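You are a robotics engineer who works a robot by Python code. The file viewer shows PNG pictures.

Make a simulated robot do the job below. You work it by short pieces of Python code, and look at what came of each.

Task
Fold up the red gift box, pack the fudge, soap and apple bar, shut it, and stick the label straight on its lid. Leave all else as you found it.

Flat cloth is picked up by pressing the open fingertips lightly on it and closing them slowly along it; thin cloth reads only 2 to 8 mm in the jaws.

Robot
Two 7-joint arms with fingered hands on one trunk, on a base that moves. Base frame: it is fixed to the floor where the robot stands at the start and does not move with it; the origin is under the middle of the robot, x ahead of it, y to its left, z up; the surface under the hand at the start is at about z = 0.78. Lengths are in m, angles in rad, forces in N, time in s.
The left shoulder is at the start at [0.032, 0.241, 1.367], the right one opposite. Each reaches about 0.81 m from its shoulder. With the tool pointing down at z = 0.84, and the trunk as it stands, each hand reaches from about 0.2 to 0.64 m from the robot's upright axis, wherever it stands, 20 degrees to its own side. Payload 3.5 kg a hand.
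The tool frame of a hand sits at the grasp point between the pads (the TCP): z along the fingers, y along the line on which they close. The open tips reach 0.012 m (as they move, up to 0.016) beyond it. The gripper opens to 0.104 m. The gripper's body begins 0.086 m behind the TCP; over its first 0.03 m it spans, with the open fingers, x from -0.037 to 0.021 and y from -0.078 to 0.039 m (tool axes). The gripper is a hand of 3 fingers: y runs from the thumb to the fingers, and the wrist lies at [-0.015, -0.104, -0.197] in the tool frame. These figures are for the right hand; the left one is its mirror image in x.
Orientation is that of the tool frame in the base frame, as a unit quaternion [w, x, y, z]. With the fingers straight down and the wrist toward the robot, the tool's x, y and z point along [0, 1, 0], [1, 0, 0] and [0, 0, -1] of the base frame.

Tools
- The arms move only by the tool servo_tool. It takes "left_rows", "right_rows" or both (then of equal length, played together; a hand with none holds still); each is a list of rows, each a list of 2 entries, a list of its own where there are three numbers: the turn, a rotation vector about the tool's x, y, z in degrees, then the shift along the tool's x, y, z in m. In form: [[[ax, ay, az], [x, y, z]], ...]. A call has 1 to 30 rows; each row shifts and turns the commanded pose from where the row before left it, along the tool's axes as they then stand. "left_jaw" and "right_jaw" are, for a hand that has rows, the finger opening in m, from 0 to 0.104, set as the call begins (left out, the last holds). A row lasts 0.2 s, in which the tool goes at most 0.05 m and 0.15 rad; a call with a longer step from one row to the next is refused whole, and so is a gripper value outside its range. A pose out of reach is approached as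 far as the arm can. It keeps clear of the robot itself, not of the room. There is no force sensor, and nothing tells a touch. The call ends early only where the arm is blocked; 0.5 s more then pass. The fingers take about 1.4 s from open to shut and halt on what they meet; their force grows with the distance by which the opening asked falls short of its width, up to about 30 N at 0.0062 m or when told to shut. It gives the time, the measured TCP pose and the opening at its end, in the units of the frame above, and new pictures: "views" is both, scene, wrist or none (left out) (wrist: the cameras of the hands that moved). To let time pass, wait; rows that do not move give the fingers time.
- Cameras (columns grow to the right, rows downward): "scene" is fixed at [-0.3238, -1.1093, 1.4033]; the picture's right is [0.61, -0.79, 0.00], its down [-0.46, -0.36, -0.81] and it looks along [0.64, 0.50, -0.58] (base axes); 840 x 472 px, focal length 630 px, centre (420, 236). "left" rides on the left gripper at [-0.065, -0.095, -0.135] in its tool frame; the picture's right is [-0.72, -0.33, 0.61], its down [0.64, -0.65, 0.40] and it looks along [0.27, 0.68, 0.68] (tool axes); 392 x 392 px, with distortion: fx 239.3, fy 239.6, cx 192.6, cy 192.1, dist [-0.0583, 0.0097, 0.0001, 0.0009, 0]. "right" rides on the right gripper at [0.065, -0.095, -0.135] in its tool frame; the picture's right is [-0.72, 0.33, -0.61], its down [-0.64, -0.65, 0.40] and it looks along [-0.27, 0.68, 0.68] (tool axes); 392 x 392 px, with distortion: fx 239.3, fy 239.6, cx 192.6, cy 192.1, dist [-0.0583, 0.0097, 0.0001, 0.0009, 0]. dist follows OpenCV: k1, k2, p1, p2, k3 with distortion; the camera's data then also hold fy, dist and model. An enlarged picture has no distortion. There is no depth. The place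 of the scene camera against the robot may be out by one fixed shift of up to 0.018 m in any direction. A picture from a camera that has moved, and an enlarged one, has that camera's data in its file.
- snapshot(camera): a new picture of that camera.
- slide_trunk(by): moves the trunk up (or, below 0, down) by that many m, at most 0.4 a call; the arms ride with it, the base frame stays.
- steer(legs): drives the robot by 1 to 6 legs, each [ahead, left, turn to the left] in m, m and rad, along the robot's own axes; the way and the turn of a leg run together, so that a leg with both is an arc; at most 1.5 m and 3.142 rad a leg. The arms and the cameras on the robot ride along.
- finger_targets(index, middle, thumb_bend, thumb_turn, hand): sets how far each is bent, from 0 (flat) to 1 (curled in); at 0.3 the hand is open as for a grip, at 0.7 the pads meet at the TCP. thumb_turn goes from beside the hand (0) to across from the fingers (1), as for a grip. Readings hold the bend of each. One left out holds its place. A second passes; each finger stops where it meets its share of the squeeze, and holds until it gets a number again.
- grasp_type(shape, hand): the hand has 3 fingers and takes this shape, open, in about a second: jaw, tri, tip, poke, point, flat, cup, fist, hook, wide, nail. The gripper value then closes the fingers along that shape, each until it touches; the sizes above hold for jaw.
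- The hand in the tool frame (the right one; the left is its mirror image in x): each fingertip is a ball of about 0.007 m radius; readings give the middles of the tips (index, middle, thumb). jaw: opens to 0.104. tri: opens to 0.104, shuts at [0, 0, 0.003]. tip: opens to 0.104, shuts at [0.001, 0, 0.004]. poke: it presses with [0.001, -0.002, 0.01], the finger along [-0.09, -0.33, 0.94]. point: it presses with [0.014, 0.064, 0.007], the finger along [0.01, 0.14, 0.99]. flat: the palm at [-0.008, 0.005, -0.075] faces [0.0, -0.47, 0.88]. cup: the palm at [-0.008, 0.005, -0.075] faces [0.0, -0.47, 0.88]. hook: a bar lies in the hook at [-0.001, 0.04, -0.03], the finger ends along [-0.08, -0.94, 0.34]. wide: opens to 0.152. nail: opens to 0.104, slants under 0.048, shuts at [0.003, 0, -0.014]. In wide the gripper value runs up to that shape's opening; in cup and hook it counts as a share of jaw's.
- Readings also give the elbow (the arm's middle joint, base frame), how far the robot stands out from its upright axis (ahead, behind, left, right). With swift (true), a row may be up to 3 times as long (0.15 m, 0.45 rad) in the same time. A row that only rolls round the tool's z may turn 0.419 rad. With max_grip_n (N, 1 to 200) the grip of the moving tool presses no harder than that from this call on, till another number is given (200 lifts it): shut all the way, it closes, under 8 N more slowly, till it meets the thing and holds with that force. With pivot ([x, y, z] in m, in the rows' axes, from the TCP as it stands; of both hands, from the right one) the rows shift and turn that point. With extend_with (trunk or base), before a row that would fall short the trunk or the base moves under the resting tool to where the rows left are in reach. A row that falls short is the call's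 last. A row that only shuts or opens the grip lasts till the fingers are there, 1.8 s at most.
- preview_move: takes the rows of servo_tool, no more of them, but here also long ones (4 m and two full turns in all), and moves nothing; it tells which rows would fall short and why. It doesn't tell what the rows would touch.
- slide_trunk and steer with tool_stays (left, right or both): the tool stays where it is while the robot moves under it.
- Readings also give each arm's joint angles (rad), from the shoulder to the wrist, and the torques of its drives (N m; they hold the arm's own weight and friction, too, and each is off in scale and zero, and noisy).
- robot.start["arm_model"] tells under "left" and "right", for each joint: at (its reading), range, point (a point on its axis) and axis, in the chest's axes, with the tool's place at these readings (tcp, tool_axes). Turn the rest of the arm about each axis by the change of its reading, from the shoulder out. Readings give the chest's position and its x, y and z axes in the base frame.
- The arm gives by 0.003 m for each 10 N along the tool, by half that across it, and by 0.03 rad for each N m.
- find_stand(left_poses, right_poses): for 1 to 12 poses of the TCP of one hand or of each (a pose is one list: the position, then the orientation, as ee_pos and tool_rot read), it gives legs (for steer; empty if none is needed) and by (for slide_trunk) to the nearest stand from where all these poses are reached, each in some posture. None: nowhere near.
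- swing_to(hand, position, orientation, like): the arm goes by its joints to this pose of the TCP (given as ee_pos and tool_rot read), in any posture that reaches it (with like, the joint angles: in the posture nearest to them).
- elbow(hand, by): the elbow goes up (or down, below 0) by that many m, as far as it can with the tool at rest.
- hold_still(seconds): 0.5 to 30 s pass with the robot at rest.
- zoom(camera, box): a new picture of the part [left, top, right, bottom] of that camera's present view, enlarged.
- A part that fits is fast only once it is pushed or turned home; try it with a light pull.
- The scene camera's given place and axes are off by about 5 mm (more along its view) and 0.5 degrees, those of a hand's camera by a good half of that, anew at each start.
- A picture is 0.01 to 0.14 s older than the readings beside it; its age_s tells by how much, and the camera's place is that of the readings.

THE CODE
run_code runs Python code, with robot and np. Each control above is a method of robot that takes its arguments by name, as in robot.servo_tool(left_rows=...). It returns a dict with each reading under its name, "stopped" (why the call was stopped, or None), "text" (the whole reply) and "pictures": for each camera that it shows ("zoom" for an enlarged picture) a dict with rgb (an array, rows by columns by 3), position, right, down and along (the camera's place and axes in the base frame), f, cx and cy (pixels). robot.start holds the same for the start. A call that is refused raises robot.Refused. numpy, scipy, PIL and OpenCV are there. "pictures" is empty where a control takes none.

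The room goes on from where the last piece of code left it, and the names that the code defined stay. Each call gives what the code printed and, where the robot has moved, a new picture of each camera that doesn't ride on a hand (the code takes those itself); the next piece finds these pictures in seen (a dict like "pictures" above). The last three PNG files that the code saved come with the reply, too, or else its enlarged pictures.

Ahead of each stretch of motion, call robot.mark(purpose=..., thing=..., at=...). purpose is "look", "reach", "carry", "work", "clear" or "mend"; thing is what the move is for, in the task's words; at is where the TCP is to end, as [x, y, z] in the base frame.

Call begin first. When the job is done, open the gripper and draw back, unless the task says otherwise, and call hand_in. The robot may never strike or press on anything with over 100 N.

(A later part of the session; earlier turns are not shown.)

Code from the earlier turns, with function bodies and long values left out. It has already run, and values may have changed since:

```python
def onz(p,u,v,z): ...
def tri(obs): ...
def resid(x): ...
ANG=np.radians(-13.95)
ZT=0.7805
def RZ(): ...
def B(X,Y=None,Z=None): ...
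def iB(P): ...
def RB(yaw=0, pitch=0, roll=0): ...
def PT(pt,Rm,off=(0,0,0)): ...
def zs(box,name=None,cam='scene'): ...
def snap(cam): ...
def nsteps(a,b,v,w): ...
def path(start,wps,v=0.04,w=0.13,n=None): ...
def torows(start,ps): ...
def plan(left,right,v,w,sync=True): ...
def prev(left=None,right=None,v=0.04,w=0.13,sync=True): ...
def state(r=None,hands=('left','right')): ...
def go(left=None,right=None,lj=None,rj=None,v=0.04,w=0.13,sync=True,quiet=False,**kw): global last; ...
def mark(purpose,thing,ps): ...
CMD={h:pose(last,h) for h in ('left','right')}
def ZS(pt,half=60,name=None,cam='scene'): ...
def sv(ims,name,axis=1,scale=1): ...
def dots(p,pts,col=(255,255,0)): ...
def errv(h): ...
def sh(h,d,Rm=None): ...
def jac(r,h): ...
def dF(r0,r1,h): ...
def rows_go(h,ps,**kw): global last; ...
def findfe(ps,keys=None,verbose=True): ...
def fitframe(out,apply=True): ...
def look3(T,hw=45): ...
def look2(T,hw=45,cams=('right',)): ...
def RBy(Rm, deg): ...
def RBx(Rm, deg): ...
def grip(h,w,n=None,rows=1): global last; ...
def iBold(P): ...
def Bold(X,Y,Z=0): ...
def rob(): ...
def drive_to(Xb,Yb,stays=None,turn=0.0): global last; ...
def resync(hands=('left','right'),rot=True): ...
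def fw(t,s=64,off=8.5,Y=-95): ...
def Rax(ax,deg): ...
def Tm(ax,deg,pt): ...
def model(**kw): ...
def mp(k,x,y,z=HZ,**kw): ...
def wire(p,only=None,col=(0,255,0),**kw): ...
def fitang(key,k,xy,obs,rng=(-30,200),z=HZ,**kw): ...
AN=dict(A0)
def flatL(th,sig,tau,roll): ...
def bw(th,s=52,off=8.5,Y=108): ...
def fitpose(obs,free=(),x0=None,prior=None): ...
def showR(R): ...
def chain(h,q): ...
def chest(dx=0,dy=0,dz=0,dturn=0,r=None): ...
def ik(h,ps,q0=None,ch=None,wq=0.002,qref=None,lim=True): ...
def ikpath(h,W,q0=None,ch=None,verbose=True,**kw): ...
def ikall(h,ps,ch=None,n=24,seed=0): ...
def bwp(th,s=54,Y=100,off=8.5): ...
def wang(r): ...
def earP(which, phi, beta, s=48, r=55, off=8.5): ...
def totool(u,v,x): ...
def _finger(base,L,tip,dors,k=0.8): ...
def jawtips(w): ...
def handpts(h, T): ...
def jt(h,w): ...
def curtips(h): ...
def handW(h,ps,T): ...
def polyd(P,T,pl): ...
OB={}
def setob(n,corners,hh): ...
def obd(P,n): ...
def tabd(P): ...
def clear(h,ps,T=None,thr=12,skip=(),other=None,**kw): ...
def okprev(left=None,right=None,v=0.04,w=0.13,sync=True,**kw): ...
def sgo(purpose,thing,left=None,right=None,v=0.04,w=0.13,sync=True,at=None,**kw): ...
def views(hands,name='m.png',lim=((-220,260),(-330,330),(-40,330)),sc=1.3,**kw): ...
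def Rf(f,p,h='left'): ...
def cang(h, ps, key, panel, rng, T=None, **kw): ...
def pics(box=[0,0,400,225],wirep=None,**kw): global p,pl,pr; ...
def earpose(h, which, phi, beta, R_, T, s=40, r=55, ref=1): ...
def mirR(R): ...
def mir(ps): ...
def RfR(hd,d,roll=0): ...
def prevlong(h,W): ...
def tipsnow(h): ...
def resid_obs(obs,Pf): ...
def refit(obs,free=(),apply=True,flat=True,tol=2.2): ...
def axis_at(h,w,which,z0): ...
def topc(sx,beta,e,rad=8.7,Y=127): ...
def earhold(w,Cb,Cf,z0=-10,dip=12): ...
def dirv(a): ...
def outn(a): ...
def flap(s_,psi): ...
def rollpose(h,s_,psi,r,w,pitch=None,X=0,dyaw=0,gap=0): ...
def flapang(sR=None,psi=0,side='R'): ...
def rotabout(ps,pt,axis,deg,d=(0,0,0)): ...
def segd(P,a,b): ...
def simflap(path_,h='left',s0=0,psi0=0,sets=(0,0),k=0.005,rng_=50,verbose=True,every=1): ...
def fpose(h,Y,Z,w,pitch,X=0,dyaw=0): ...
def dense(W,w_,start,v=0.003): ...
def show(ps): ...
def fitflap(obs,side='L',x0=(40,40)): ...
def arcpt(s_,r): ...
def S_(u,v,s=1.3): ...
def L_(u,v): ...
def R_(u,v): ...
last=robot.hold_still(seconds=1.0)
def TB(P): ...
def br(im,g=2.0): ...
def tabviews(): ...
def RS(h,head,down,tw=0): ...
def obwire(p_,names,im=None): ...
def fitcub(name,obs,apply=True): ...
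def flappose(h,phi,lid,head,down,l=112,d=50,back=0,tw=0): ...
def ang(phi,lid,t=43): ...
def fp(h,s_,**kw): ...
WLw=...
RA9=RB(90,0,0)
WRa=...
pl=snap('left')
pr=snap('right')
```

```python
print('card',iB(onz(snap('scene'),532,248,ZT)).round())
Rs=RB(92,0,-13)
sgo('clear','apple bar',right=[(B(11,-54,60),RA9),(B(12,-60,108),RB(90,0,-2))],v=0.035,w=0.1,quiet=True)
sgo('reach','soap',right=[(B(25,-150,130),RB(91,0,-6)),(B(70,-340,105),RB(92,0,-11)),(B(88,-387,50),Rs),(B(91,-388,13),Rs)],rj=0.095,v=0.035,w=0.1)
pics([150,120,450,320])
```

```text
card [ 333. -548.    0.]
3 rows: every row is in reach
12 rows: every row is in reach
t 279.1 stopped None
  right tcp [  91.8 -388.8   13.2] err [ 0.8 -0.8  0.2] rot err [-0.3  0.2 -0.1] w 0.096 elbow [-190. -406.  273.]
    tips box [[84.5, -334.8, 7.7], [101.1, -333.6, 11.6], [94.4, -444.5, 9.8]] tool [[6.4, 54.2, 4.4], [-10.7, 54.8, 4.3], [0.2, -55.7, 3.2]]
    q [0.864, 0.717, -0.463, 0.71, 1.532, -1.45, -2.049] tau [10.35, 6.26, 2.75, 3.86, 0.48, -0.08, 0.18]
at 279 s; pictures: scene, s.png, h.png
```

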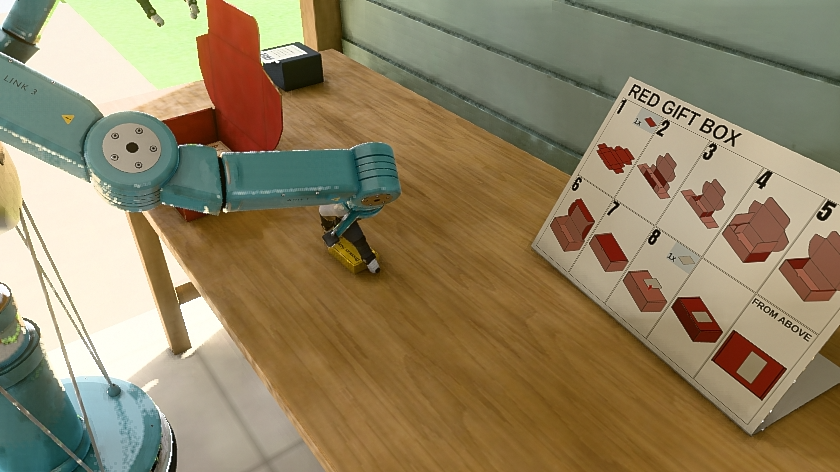

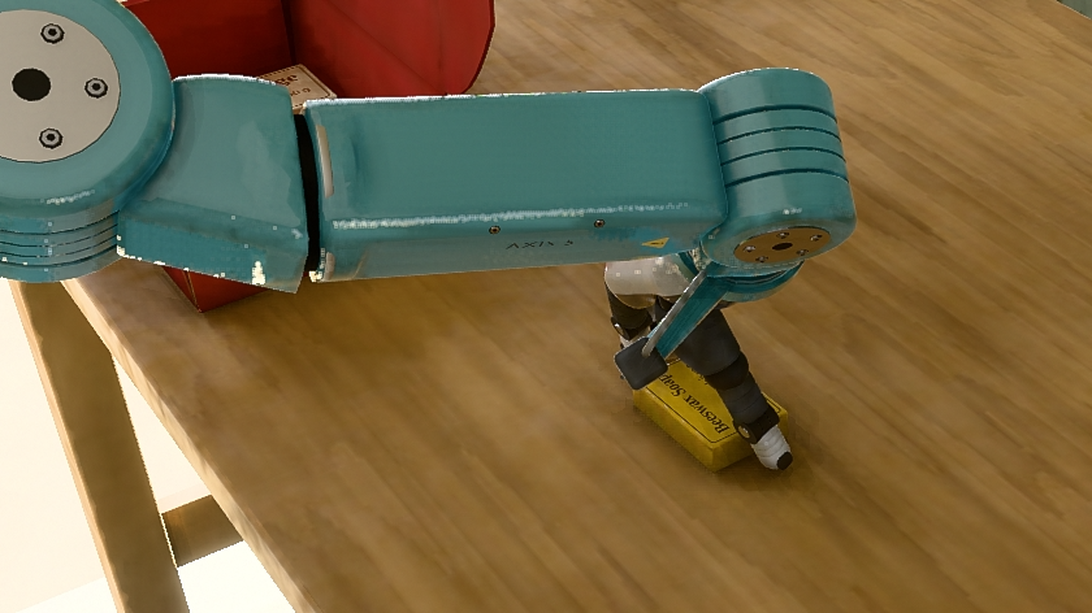

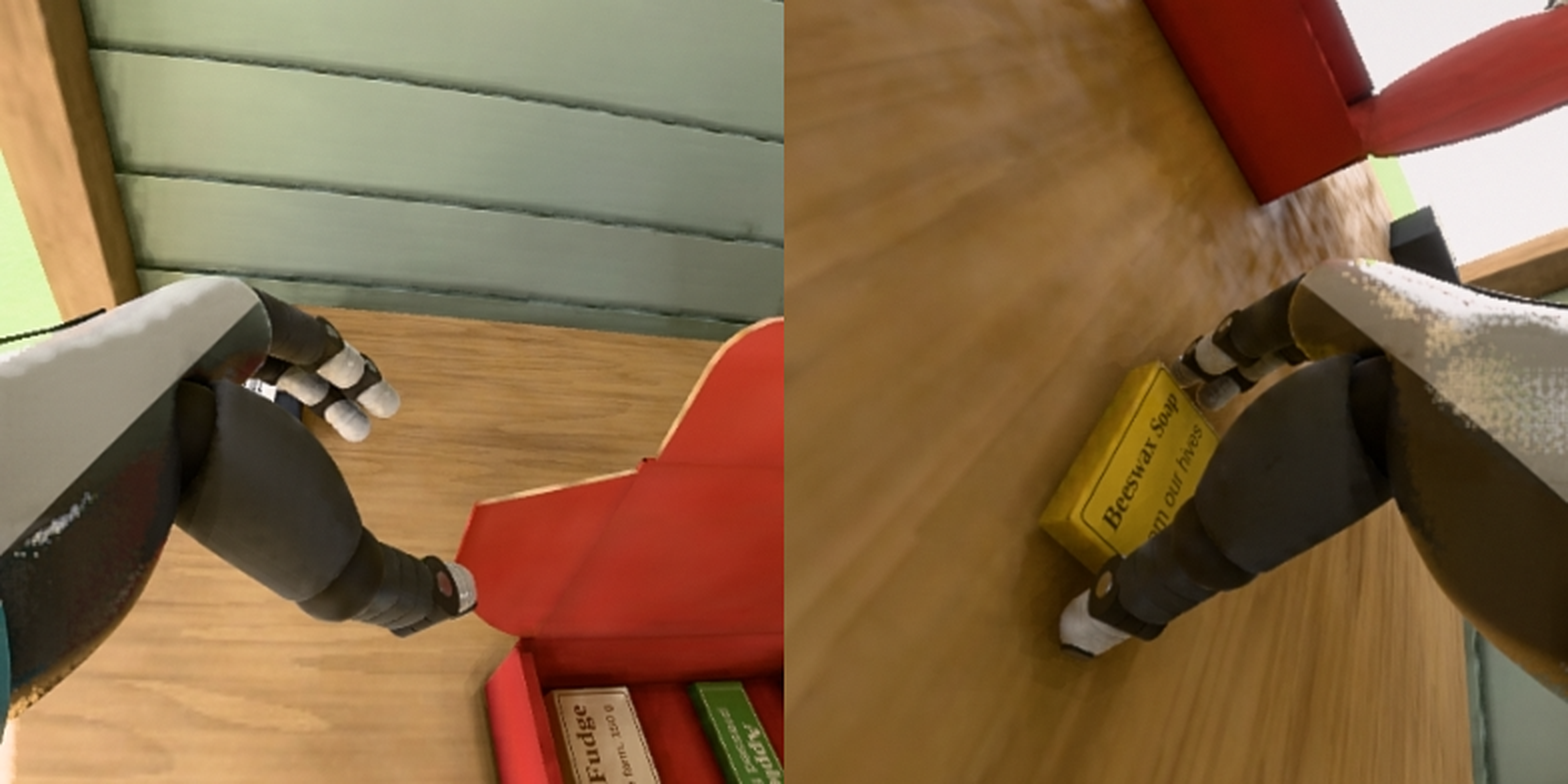

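```python
mark('reach','soap',CMD['right'])
grip('right',0.0,12); state(hands=('right',))
zi=zs([232,290,392,392],cam='left'); zl=zs([200,140,392,392],cam='left')
sv([obwire(zi,['apple','fudge'],wire(zi,only=['floor','sL','iL','b']))],'h.png',scale=2.5)
p=zs([100,0,330,200]); sv([wire(p,only=['lid','tuck','lL','lR','b'])],'s.png',scale=1.3)
pr=snap('right'); sv([wire(zl,only=['lid','tuck','lL','b']),wire(pr,only=['lid','lR','b','sR'])],'z.png',scale=2)
```

```text
grip right 0.0712 None t 280.6
t 280.6 stopped None
  right tcp [  91.8 -389.3   12.9] err [ 0.8 -1.3 -0.1] rot err [-0.3  0.2  0. ] w 0.0712 elbow [-190. -406.  273.]
    tips box [[85.7, -345.7, 7.7], [102.2, -344.4, 11.5], [94.3, -431.5, 10.4]] tool [[5.6, 43.8, 4.3], [-11.3, 44.5, 4.2], [-0.4, -42.2, 2.5]]
    q [0.862, 0.719, -0.464, 0.714, 1.531, -1.449, -2.046] tau [11.28, 5.27, 2.99, 3.63, 0.63, -0.09, 0.12]
at 281 s; pictures: scene, h.png, s.png, z.png
```

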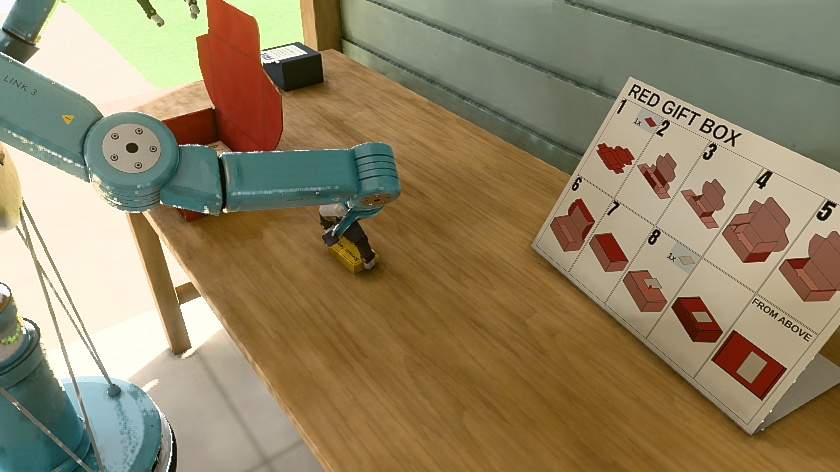

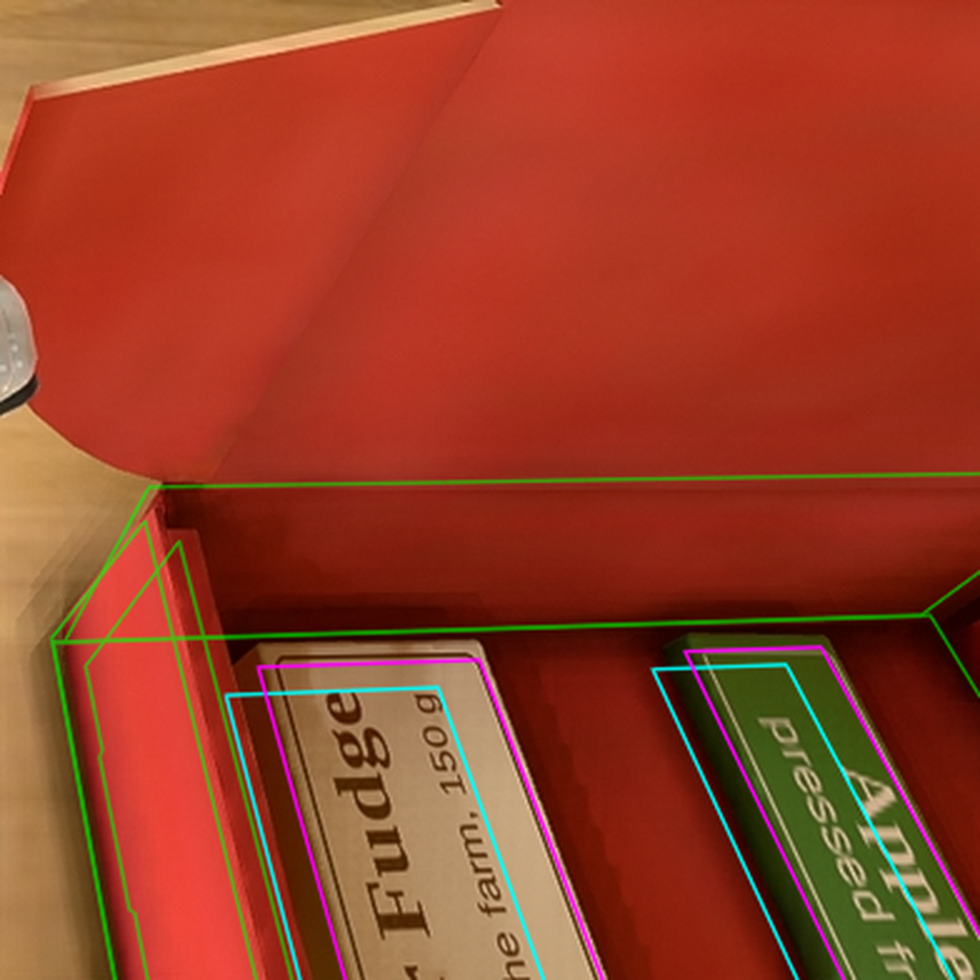

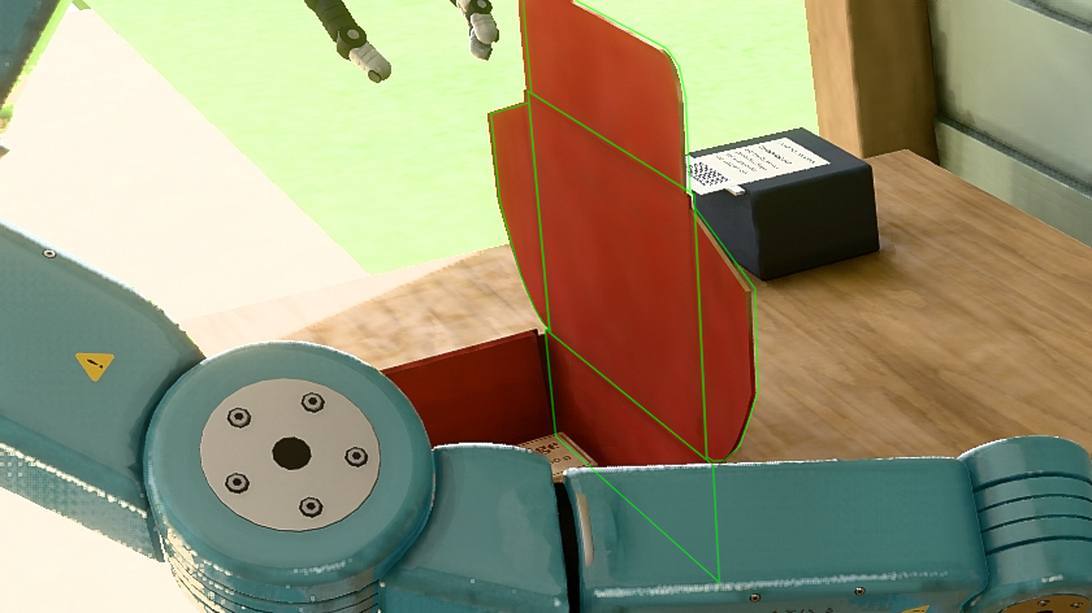

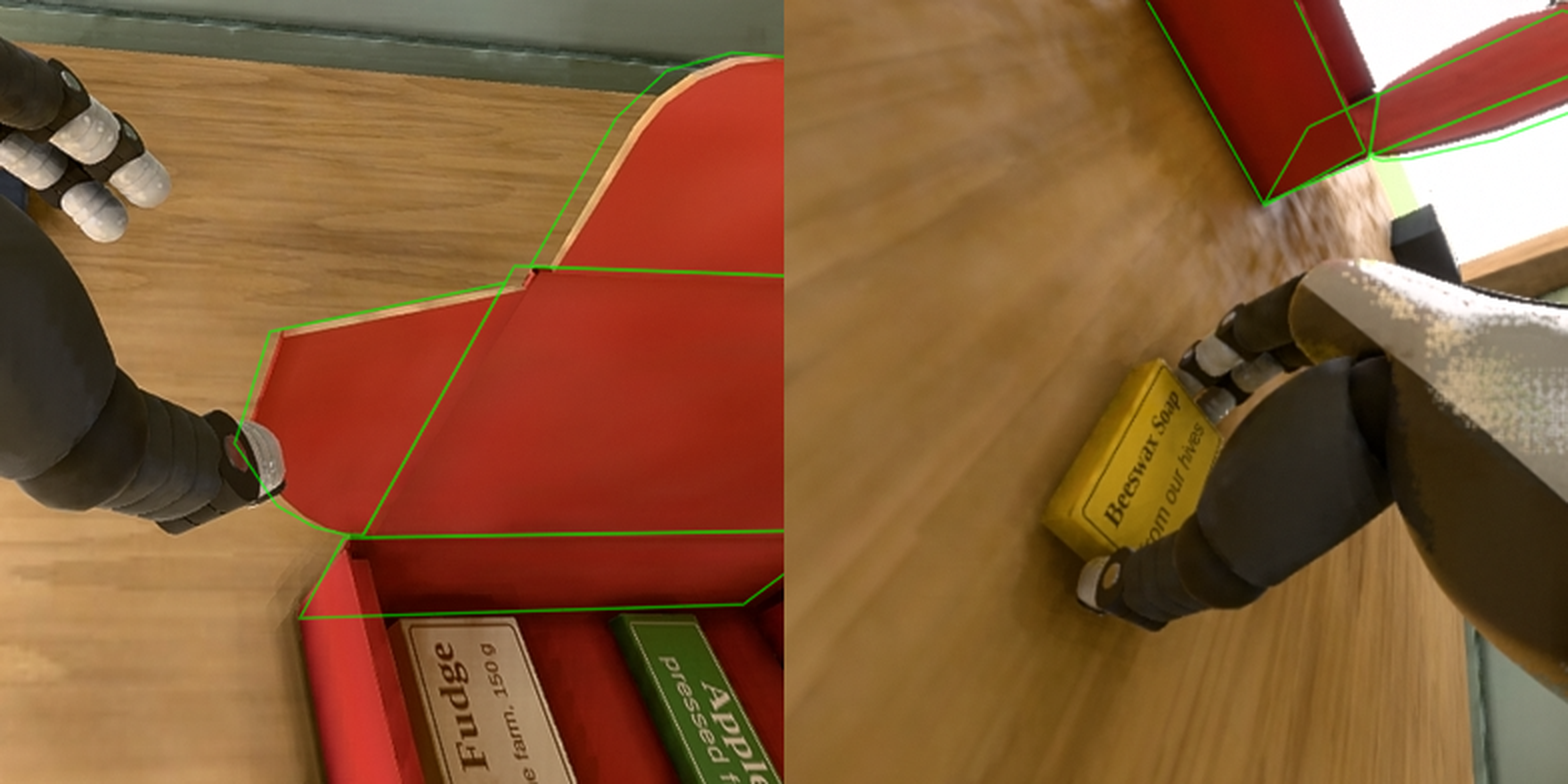

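```python
R0s=RB(0,0,-13)
WS=[(B(86,-380,60),Rs),(B(45,-290,112),RB(65,0,-13)),(B(10,-140,122),RB(22,0,-13)),(B(0,-25,120),RB(2,0,-13)),(B(0,-6,95),R0s),(B(0,-6,42),R0s)]
P_,N_=plan(None,WS,0.035,0.13)
for i in range(0,N_,2): print(i,clear('right',P_['right'][i],thr=20,skip=('table','soap'),other=(CMD['left'],None)))
sgo('carry','soap',right=WS,v=0.035,w=0.13,at=(B(0,-6,16),None))
pics([0,0,420,300])
sv([obwire(pl,['apple','fudge']),obwire(pr,['apple','fudge'])],'h.png',scale=2)
```

```text
0 {}
2 {}
4 {}
6 {}
8 {'lR': 'm2 14'}
10 {'lR': 'm2 13'}
12 {'lR': 'm2 20'}
14 {}
16 {}
18 {}
20 rows: every row is in reach
t 285.1 stopped None
  right tcp [ 0.6 -4.  39.5] err [ 0.6  2.  -2.5] rot err [-0.1 -0.1 -0.2] w 0.0699 elbow [-234. -210.  159.]
    tips box [[43.3, 0.9, 35.2], [43.1, -14.9, 37.7], [-41.6, -5.1, 37.1]] tool [[5.6, 42.7, 3.1], [-10.4, 42.5, 4.3], [-0.4, -42.2, 2.5]]
    q [0.536, 0.059, -0.977, 1.77, -0.279, -1.744, 0.836] tau [7.89, -4.68, 1.9, 5.62, -0.58, 0.39, 0.22]
at 285 s; pictures: scene, s.png, h.png
```

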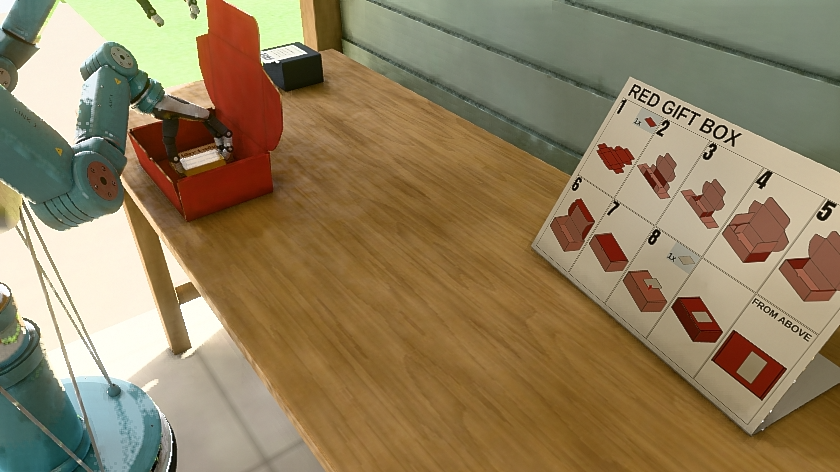

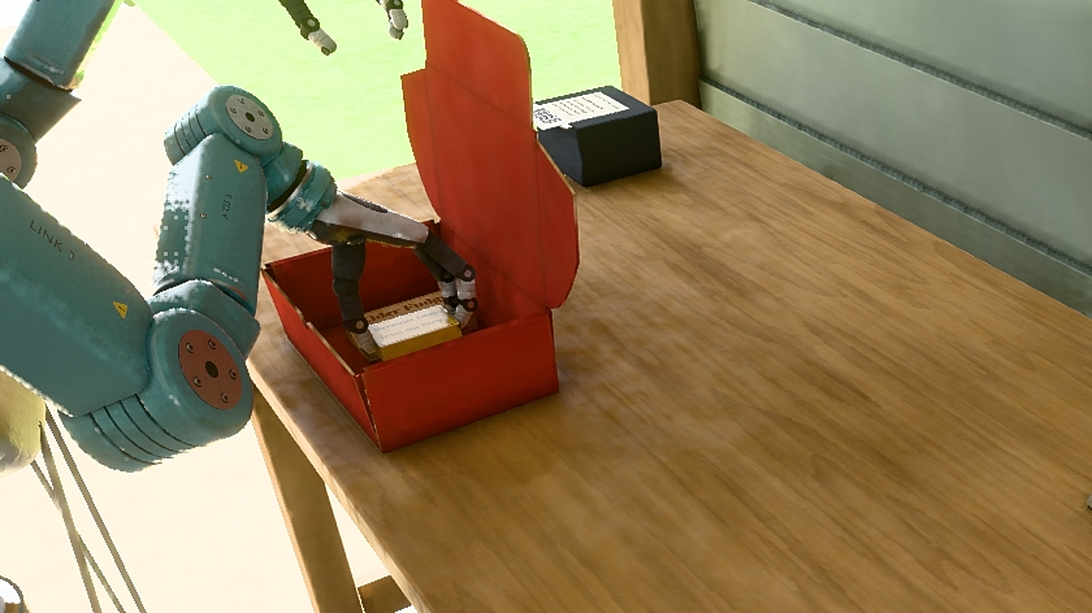

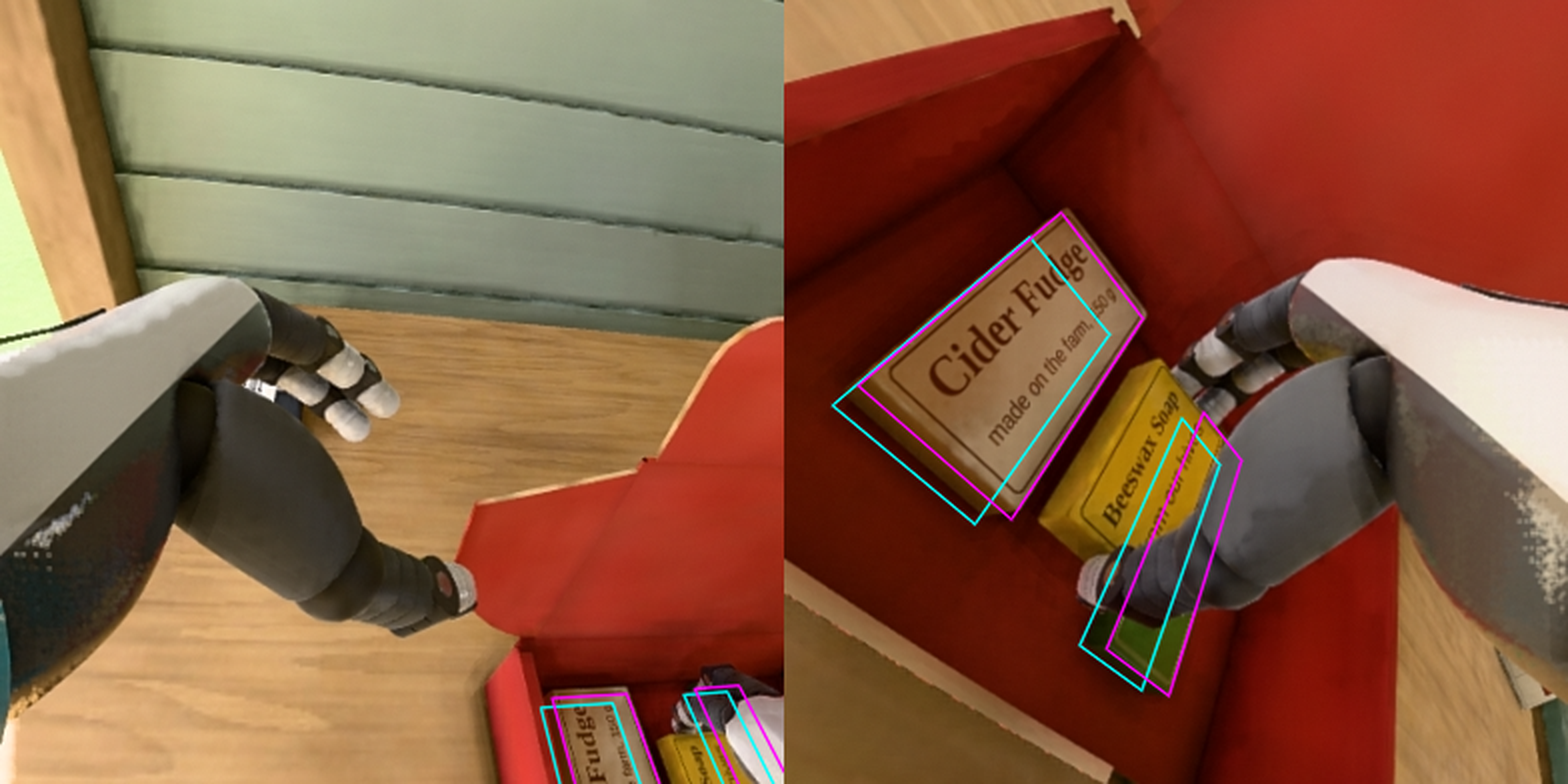

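```python
sgo('carry','soap',right=[(B(2,-7,25),R0s),(B(2,-7,16.3),R0s)],v=0.008,w=0.1)
mark('clear','soap',(B(2,-7,110),None))
grip('right',0.086); state(hands=('right',))
pics([100,0,330,230]); 
zq=zs([100,0,330,129]); zq2=zs([110,110,310,225]); zl=zs([200,140,392,392],cam='left')
sv([zq['rgb']],'s.png',scale=1.3); sv([zq2['rgb']],'z.png',scale=1.3); sv([zl['rgb'],pr['rgb']],'h.png',scale=2)
```

```text
4 rows: every row is in reach
t 286.1 stopped None
  right tcp [ 2.  -5.7 16.4] err [0.  1.3 0.1] rot err [-0.1 -0.  -0.2] w 0.0698 elbow [-243. -211.  158.]
    tips box [[44.7, -0.8, 12.2], [44.6, -16.6, 14.6], [-40.2, -6.7, 14.0]] tool [[5.6, 42.7, 3.1], [-10.4, 42.5, 4.3], [-0.4, -42.2, 2.5]]
    q [0.515, 0.065, -0.983, 1.709, -0.29, -1.669, 0.862] tau [7.71, -3.98, 1.79, 5.2, -0.3, 0.15, 0.14]
grip right 0.0856 None t 287.4
t 287.4 stopped None
  right tcp [ 1.9 -5.3 16.2] err [-0.1  1.7 -0.1] rot err [-0.1 -0.  -0.2] w 0.0856 elbow [-243. -211.  158.]
    tips box [[51.5, -0.4, 11.4], [52.4, -16.2, 14.4], [-47.9, -5.9, 12.9]] tool [[5.7, 49.6, 3.7], [-10.4, 50.4, 4.3], [0.2, -49.8, 3.2]]
    q [0.513, 0.066, -0.983, 1.707, -0.29, -1.665, 0.864] tau [8.12, -4.55, 1.75, 5.44, -0.49, 0.19, 0.15]
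at 287 s; pictures: scene, s.png, z.png, h.png
```

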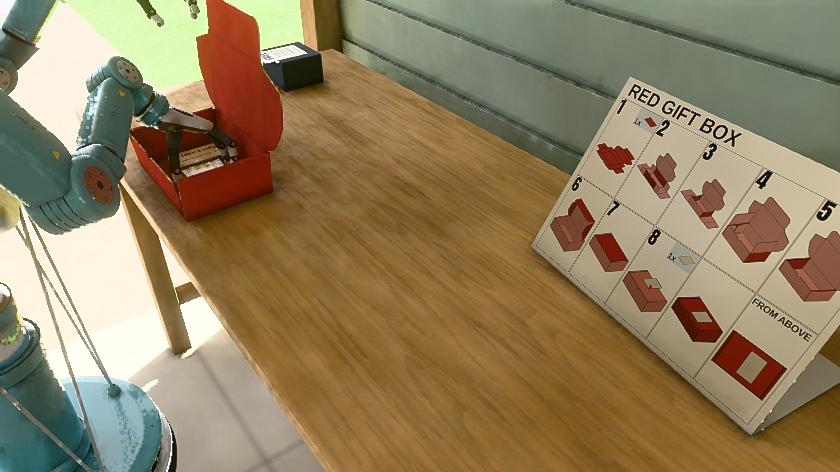

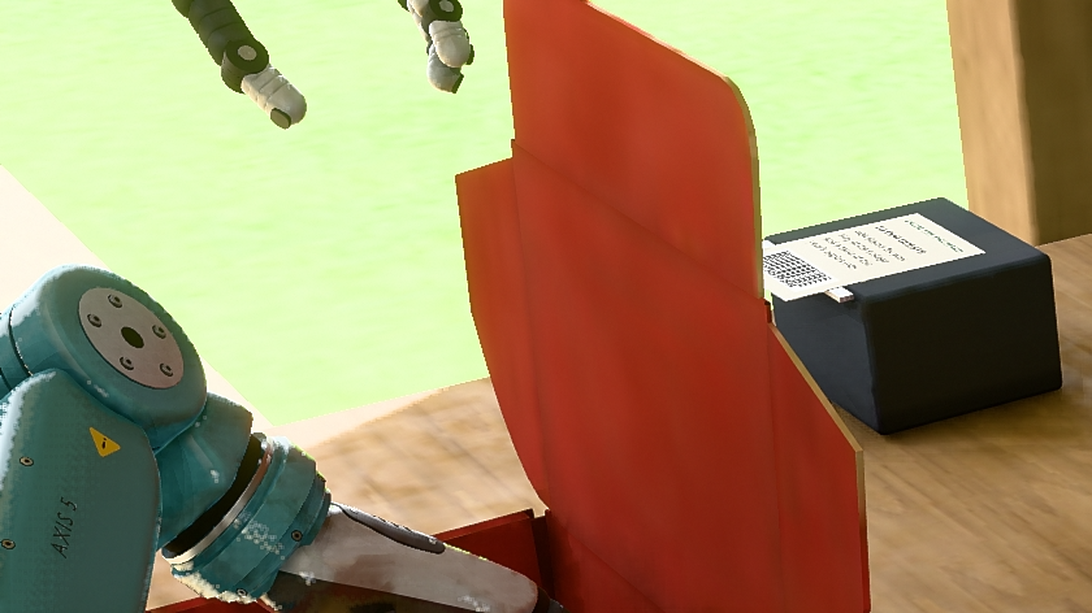

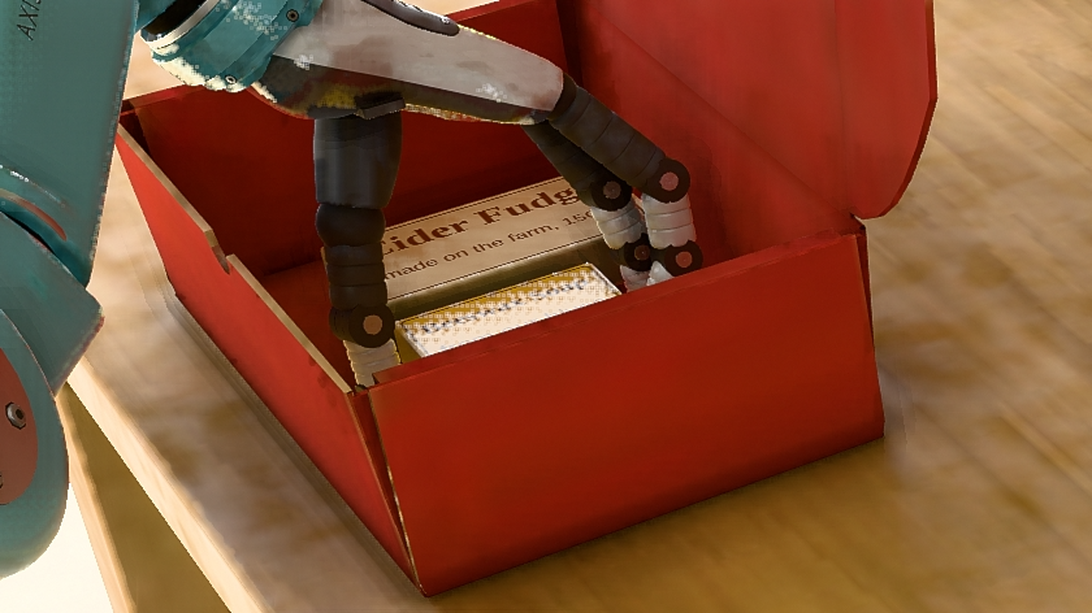

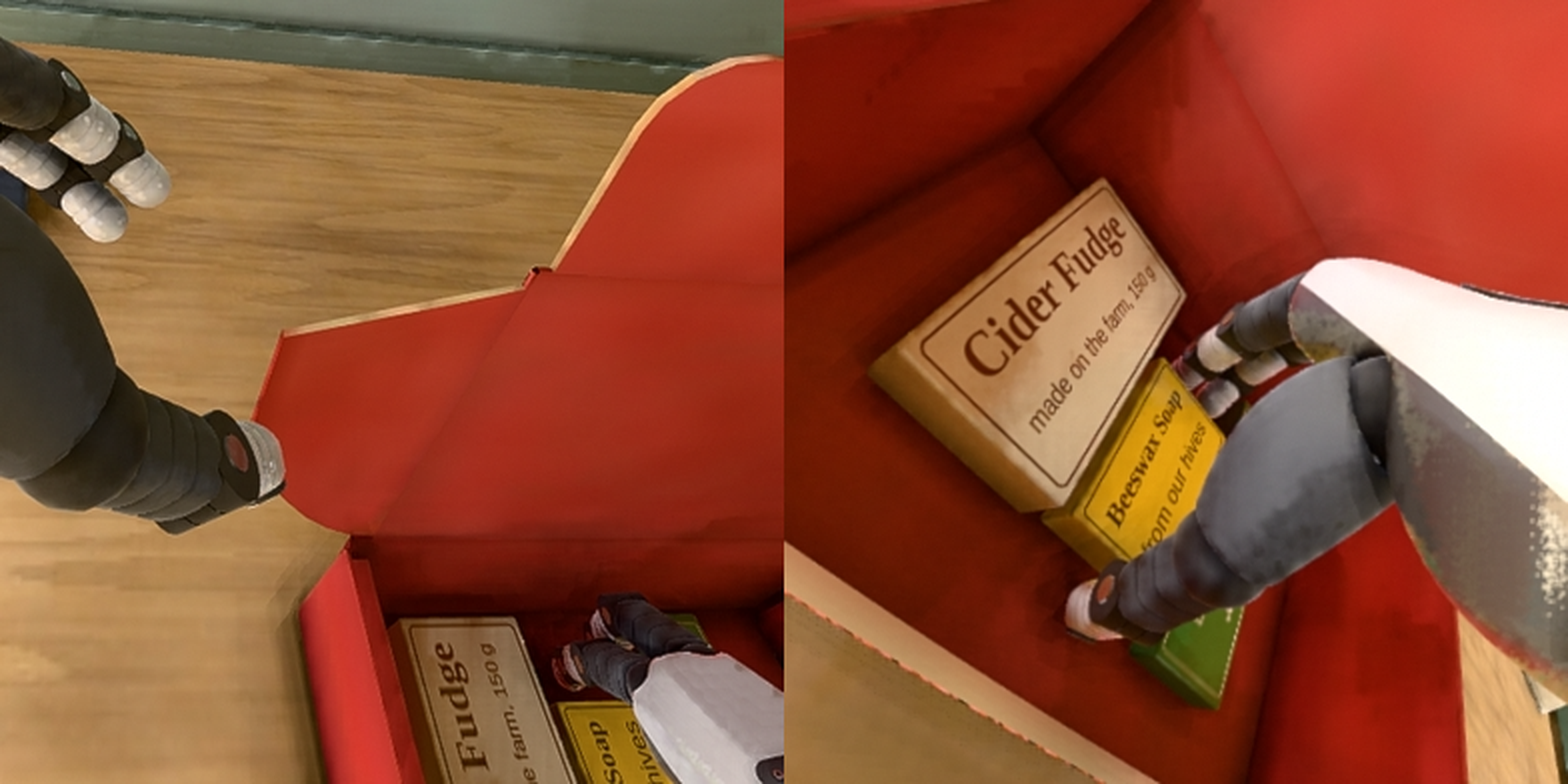

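```python
OB['soap']=(B(2,-6.5,0)[:2],ANG+np.pi/2,OB['soap'][2],19)
obs=[(zq,S_(455,175),'lL',(286,182,2.8)),(zq,S_(512,141),'lid',(317,114,2.8)),(zq,S_(766,301),'lid',(317,-114,2.8)),(zq,S_(770,324),'lR',(310,-114,2.8)),(zq,S_(857,453),'lR',(286,-182,2.8)),
(zq2,S_(883,436),'floor',(82,-126,0)),(zq2,S_(426,596),'floor',(-82,-126,0)),(zq2,S_(371,391),'sR',(-82,-203,0)),(zq2,S_(857,236),'sR',(82,-203,0)),(zq2,S_(350,391),'f',(-158.5,-122,1.4)),(zq2,S_(118,127),'f',(-158.5,122,1.4)),
(zl,L_(283,338),'lL',(286,182,2.8)),(zl,L_(525,289),'lL',(310,114,2.8)),(zl,L_(536,272),'lid',(317,114,2.8)),(zl,L_(555,270),'tuck',(317,109,2.8)),(zl,L_(345,550),'sL',(82,203,0)),(zl,L_(300,618),'floor',(82,126,0))]
x=refit(obs,free=['f','b','lid','lL','lR'],apply=False)
for nm,a,b in (('lL corner',(zq,*S_(455,175)),(zl,*L_(283,338))),('lid corner',(zq,*S_(512,141)),(zl,*L_(536,272)))):
    try: P_,e=tri([a,b])
    except Exception as ex: P_,e=tri(a,b)
    print(nm,iB(P_).round(1),e)
print(mp('lL',286,182,2.8),mp('lid',317,114,2.8))
```

```text
pose [ 0.3 -4.   0.2 -0.  -0.  -0.3] {'f': np.float64(86.0), 'b': np.float64(84.7), 'lid': np.float64(-0.4), 'lL': np.float64(0.4), 'lR': np.float64(1.7)} rms 0.89
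  res [1.2, 0.9, 1.6, 0.5, 0.2, 1.3, 2.0, 0.4, 1.1, 1.1, 5.0, 0.7, 0.5, 0.7, 1.9, 1.1, 2.0]
lL corner [ 99.8 178.6 206.6] [0.00018696855454211232, 0.0001869685545422792]
lid corner [102.8 109.5 237.5] [2.1509899045464252e-06, 2.1509899045027886e-06]
[101.65413806 182.         205.3644452 ] [105.08477383 114.         236.17403362]
at 287 s; pictures: none, as the robot has not moved
```

```python
x=refit(obs[:10]+obs[11:],free=['f','b','lid','lL','lR'],apply=True); AN['f']=85.2
def tuckpose(t,pitch,d=55,Y=-30,lid=None,back=0):
    kw={'tuck':t}; 
    if lid is not None: kw['lid']=lid
    return PT(mp('tuck',317+d,Y,1.4,**kw),RB(0,pitch,0),(0,0,3.5+back))
WT0=[(B(2,-5,70),R0s),(B(0,-8,125),RB(0,2,-10))]
WT1=[(B(15,-20,250),RB(0,10,-3)),(B(40,-28,322),RB(0,16,0)),tuckpose(0,16,back=42),tuckpose(0,16)]
WT2=[tuckpose(t,p_) for t,p_ in ((15,22),(30,29),(45,37),(60,45),(75,53),(88,60),(100,66))]
P_,N_=plan(None,WT0+WT1,0.02,0.13)
for i in range(0,N_,2): print(i,iB(P_['right'][i][0]).round(),clear('right',P_['right'][i],jt('right',0.086 if i<7 else 0.045),thr=20,skip=('table','soap','floor','fudge','apple'),other=(CMD['left'],None)))
_=ikpath('right',WT0+WT1+WT2); prevlong('right',WT0+WT1+WT2)
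```

```text
pose [ 0.2 -3.6  0.3  0.  -0.  -0.3] {'f': np.float64(85.5), 'b': np.float64(84.7), 'lid': np.float64(-0.3), 'lL': np.float64(0.4), 'lR': np.float64(1.6)} rms 0.61
  res [0.9, 0.6, 1.5, 0.5, 0.3, 1.0, 1.7, 0.2, 1.3, 0.6, 0.5, 0.6, 0.8, 1.9, 0.9, 2.1]
  applied
0 [ 2. -4. 36.] {'b': 'm1 13', 'lid': 'm1 14'}
2 [ 2. -5. 75.] {'b': 'm2 18', 'lid': 'm1 17'}
4 [  0.  -7. 114.] {}
6 [  1. -10. 153.] {}
8 [  6. -14. 192.] {}
10 [ 12. -18. 231.] {}
12 [ 19. -22. 271.] {}
14 [ 32. -26. 312.] {}
16 [ 60. -29. 329.] {}
18 [ 98. -30. 335.] {}
20 [108. -30. 294.] {'tuck': 'i3 19'}
 q [ 0.57  0.05 -0.95  1.84 -0.26 -1.83  0.79] e 0.0 elbow [-226. -206.  165.] wrist [-103.   24.  266.]
 q [ 0.61  0.05 -0.9   1.99 -0.24 -1.95  0.74] e 0.0 elbow [-214. -205.  172.] wrist [-111.   11.  318.]
 q [ 0.59 -0.25 -0.59  2.2  -0.5  -2.01  0.27] e 0.1 elbow [-223. -123.  184.] wrist [-122.  -26.  427.]
 q [ 0.73 -0.37 -0.45  2.2  -0.53 -2.01  0.13] e 0.0 elbow [-194.  -93.  219.] wrist [-115.  -43.  483.]
 q [ 0.86 -0.37 -0.33  2.   -0.45 -1.9   0.14] e 0.0 elbow [-167.  -96.  243.] wrist [-58. -45. 496.]
 q [ 0.75 -0.33 -0.34  1.97 -0.43 -1.78  0.18] e 0.0 elbow [-185. -106.  220.] wrist [-47. -45. 455.]
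 q [ 0.65 -0.3  -0.42  2.09 -0.47 -1.71  0.2 ] e 0.0 elbow [-206. -114.  199.] wrist [-77. -45. 438.]
 q [ 0.54 -0.24 -0.51  2.2  -0.52 -1.59  0.26] e 0.0 elbow [-233. -130.  176.] wrist [-108.  -45.  411.]
 q [ 0.41 -0.15 -0.6   2.27 -0.61 -1.42  0.35] e 0.0 elbow [-266. -154.  154.] wrist [-135.  -45.  376.]
 q [ 0.29 -0.05 -0.67  2.3  -0.73 -1.23  0.49] e 0.0 elbow [-300. -182.  139.] wrist [-157.  -45.  336.]
 q [ 0.18  0.03 -0.72  2.27 -0.92 -1.02  0.69] e 0.0 elbow [-331. -208.  131.] wrist [-171.  -45.  293.]
 q [ 0.12  0.1  -0.75  2.2  -1.15 -0.88  0.93] e 0.0 elbow [-349. -227.  129.] wrist [-177.  -45.  254.]
 q [ 0.11  0.15 -0.78  2.11 -1.38 -0.83  1.2 ] e 0.0 elbow [-353. -244.  130.] wrist [-177.  -45.  218.]
every row is in reach
at 287 s; pictures: scene
```

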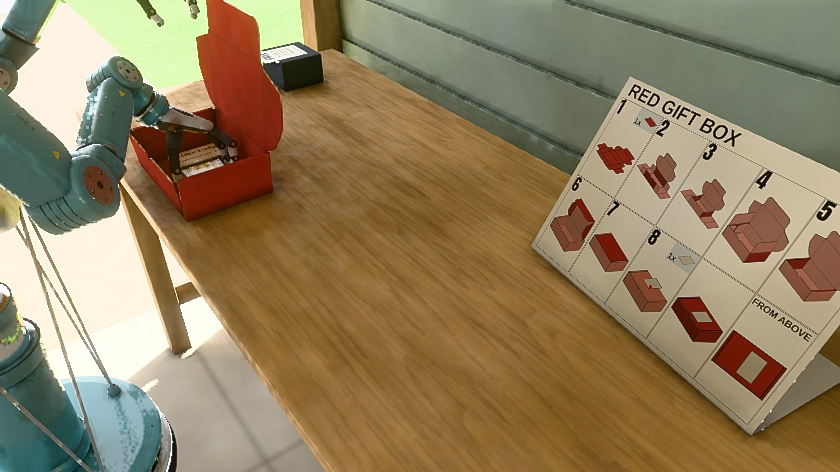

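```python
WT0=[(B(2,-4,60),RB(0,1,-12)),(B(0,-8,125),RB(0,8,-9))]
WT1=[(B(15,-20,250),RB(0,22,-3)),(B(40,-28,320),RB(0,24,0)),tuckpose(0,22,back=40),tuckpose(0,22)]
P_,N_=plan(None,WT0+WT1,0.02,0.13)
print([clear('right',P_['right'][i],jt('right',0.086 if i<7 else 0.045),thr=15,skip=('table','soap','floor','fudge','apple')) for i in range(N_)])
sgo('clear','soap',right=WT0,v=0.03,w=0.1,quiet=True)
sgo('reach','red gift box: tuck of the lid',right=WT1,rj=0.045,v=0.035,w=0.1)
pics([60,0,400,190],wirep=['tuck','lid'])
```

```text
[{'b': 'm1 13', 'lid': 'm1 14'}, {}, {}, {}, {}, {}, {}, {}, {}, {}, {}, {}, {}, {}, {}, {}, {}, {}, {}, {}, {}]
4 rows: every row is in reach
9 rows: every row is in reach
t 290.9 stopped None
  right tcp [105.9 -27.1 295.4] err [-1.9  2.9  1.1] rot err [ 0.2  0.  -0.2] w 0.0454 elbow [-150. -206.  227.]
    tips box [[135.3, -20.9, 302.5], [135.1, -37.6, 303.1], [79.1, -27.4, 281.2]] tool [[6.1, 30.0, 4.3], [-10.6, 30.0, 3.7], [-0.2, -30.1, 3.3]]
    q [0.873, 0.035, -0.635, 2.037, -0.155, -1.803, 0.6] tau [10.77, -2.52, 2.26, 4.3, -0.45, 0.73, 0.22]
at 291 s; pictures: scene, s.png, h.png
```

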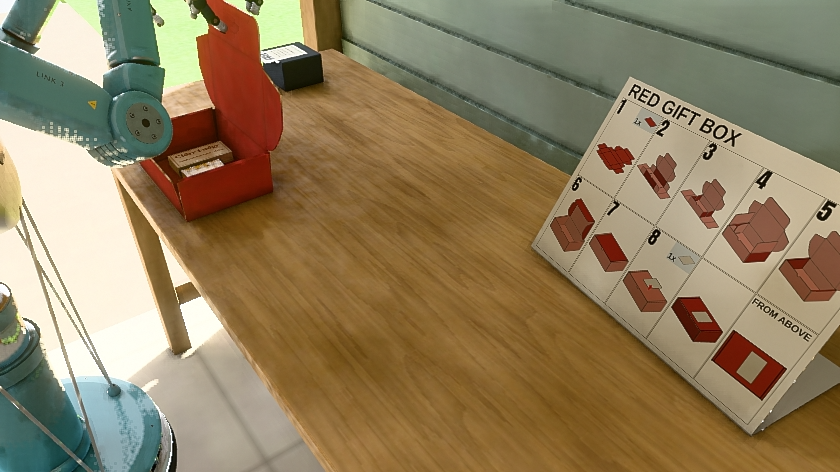

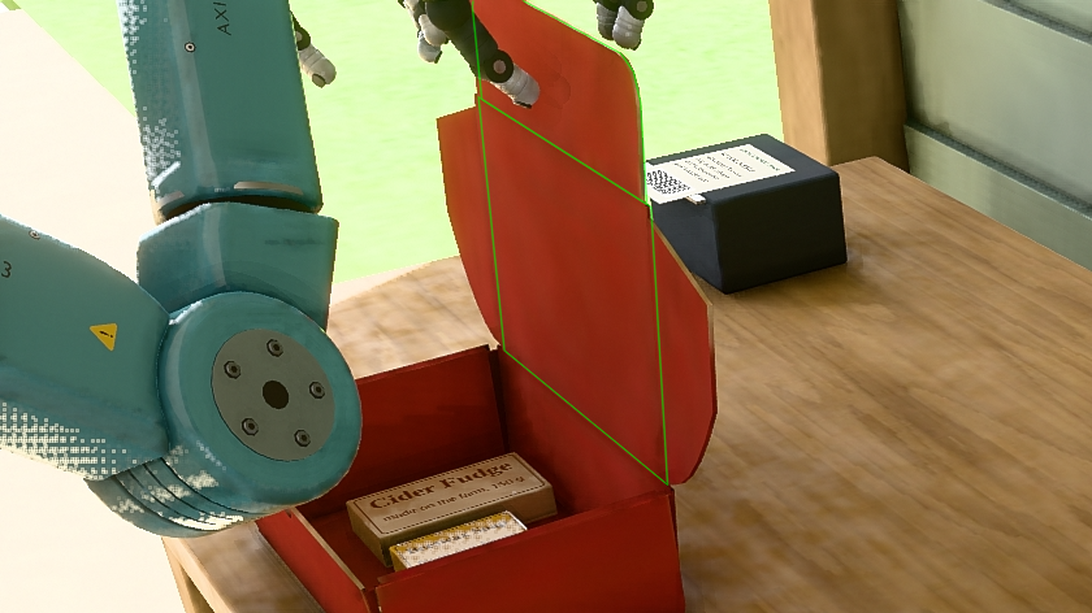

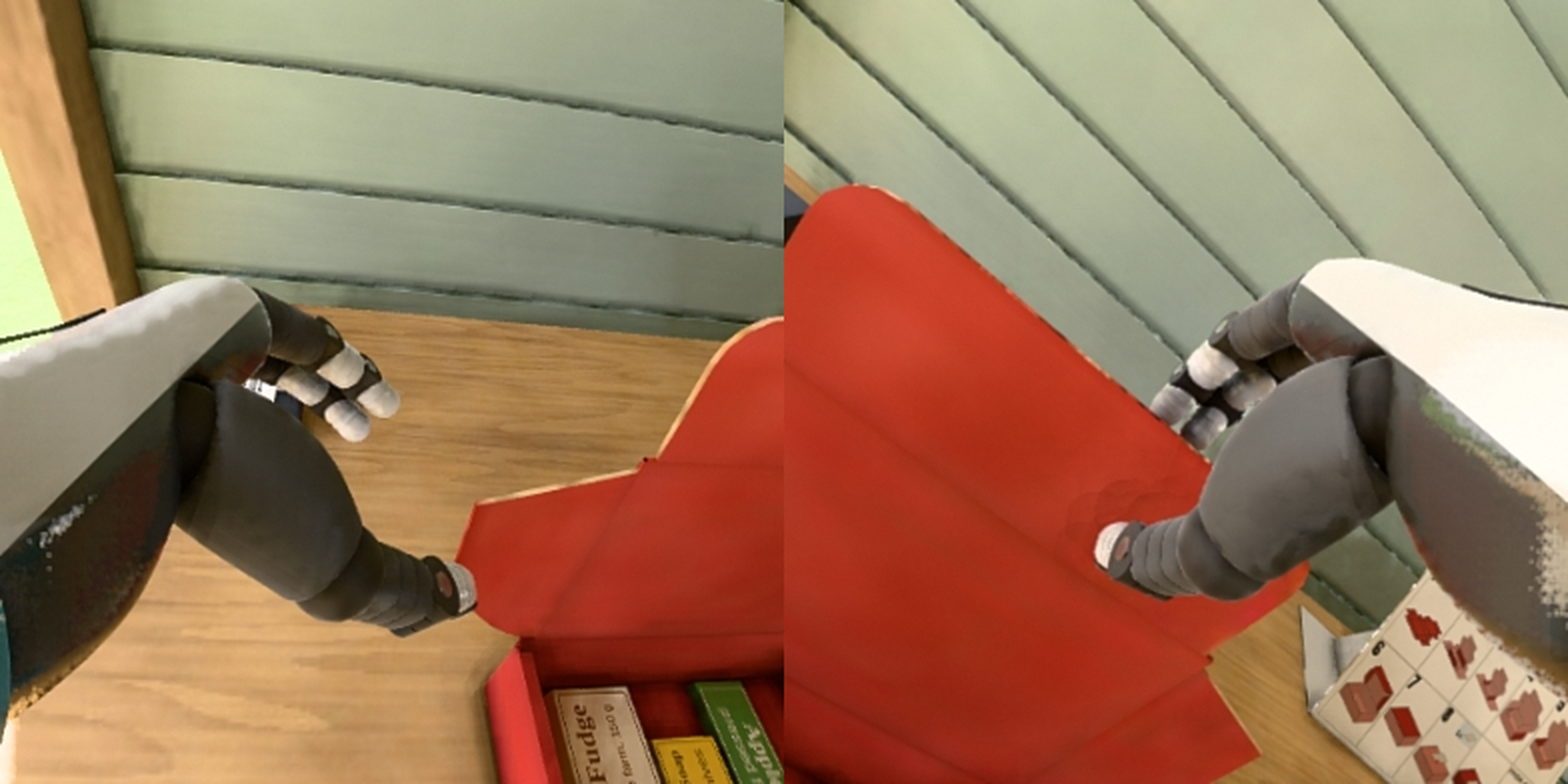

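```python
mark('work','red gift box: fold the tuck',tuckpose(100,66))
grip('right',0.0,16); state(hands=('right',)); r0=last
WT2=[tuckpose(t,p_) for t,p_ in ((15,27),(30,33),(45,39),(60,46),(75,53),(88,60),(100,66))]
sgo('work','red gift box: fold the tuck',right=WT2[:3],v=0.01,w=0.08,at=WT2[-1])
print(dF(r0,last,'right'))
pics([60,0,400,190],wirep=['tuck','lid','sR'],tuck=45)
```

```text
grip right 0.0021 None t 293.4
t 293.4 stopped None
  right tcp [105.3 -27.  295.1] err [-2.5  3.   0.8] rot err [ 0.1  0.1 -0.3] w 0.0021 elbow [-147. -206.  224.]
    tips box [[110.8, -21.0, 294.4], [110.3, -38.2, 292.9], [97.2, -27.7, 290.1]] tool [[5.9, 4.9, 2.7], [-11.3, 3.7, 3.9], [-0.7, -9.4, 1.6]]
    q [0.871, 0.035, -0.635, 2.039, -0.155, -1.803, 0.6] tau [11.1, -2.88, 2.3, 4.0, -0.61, 0.89, 0.23]
5 rows: every row is in reach
t 295.0 stopped None
  right tcp [ 62.8 -28.4 289.3] err [-3.8  1.6  7.8] rot err [-0.5  0.4 -0.2] w 0.0019 elbow [-200. -242.  183.]
    tips box [[70.6, -22.0, 290.8], [71.4, -40.6, 289.1], [58.1, -28.7, 284.6]] tool [[6.4, 7.0, 3.8], [-12.2, 6.4, 5.5], [-0.3, -6.6, 0.6]]
    q [0.667, 0.169, -0.843, 2.29, -0.482, -1.618, 0.738] tau [3.16, 0.1, 0.55, 0.84, 0.93, -1.27, -0.09]
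[ 2.   1.7 12.6]
at 295 s; pictures: scene, s.png, h.png
```

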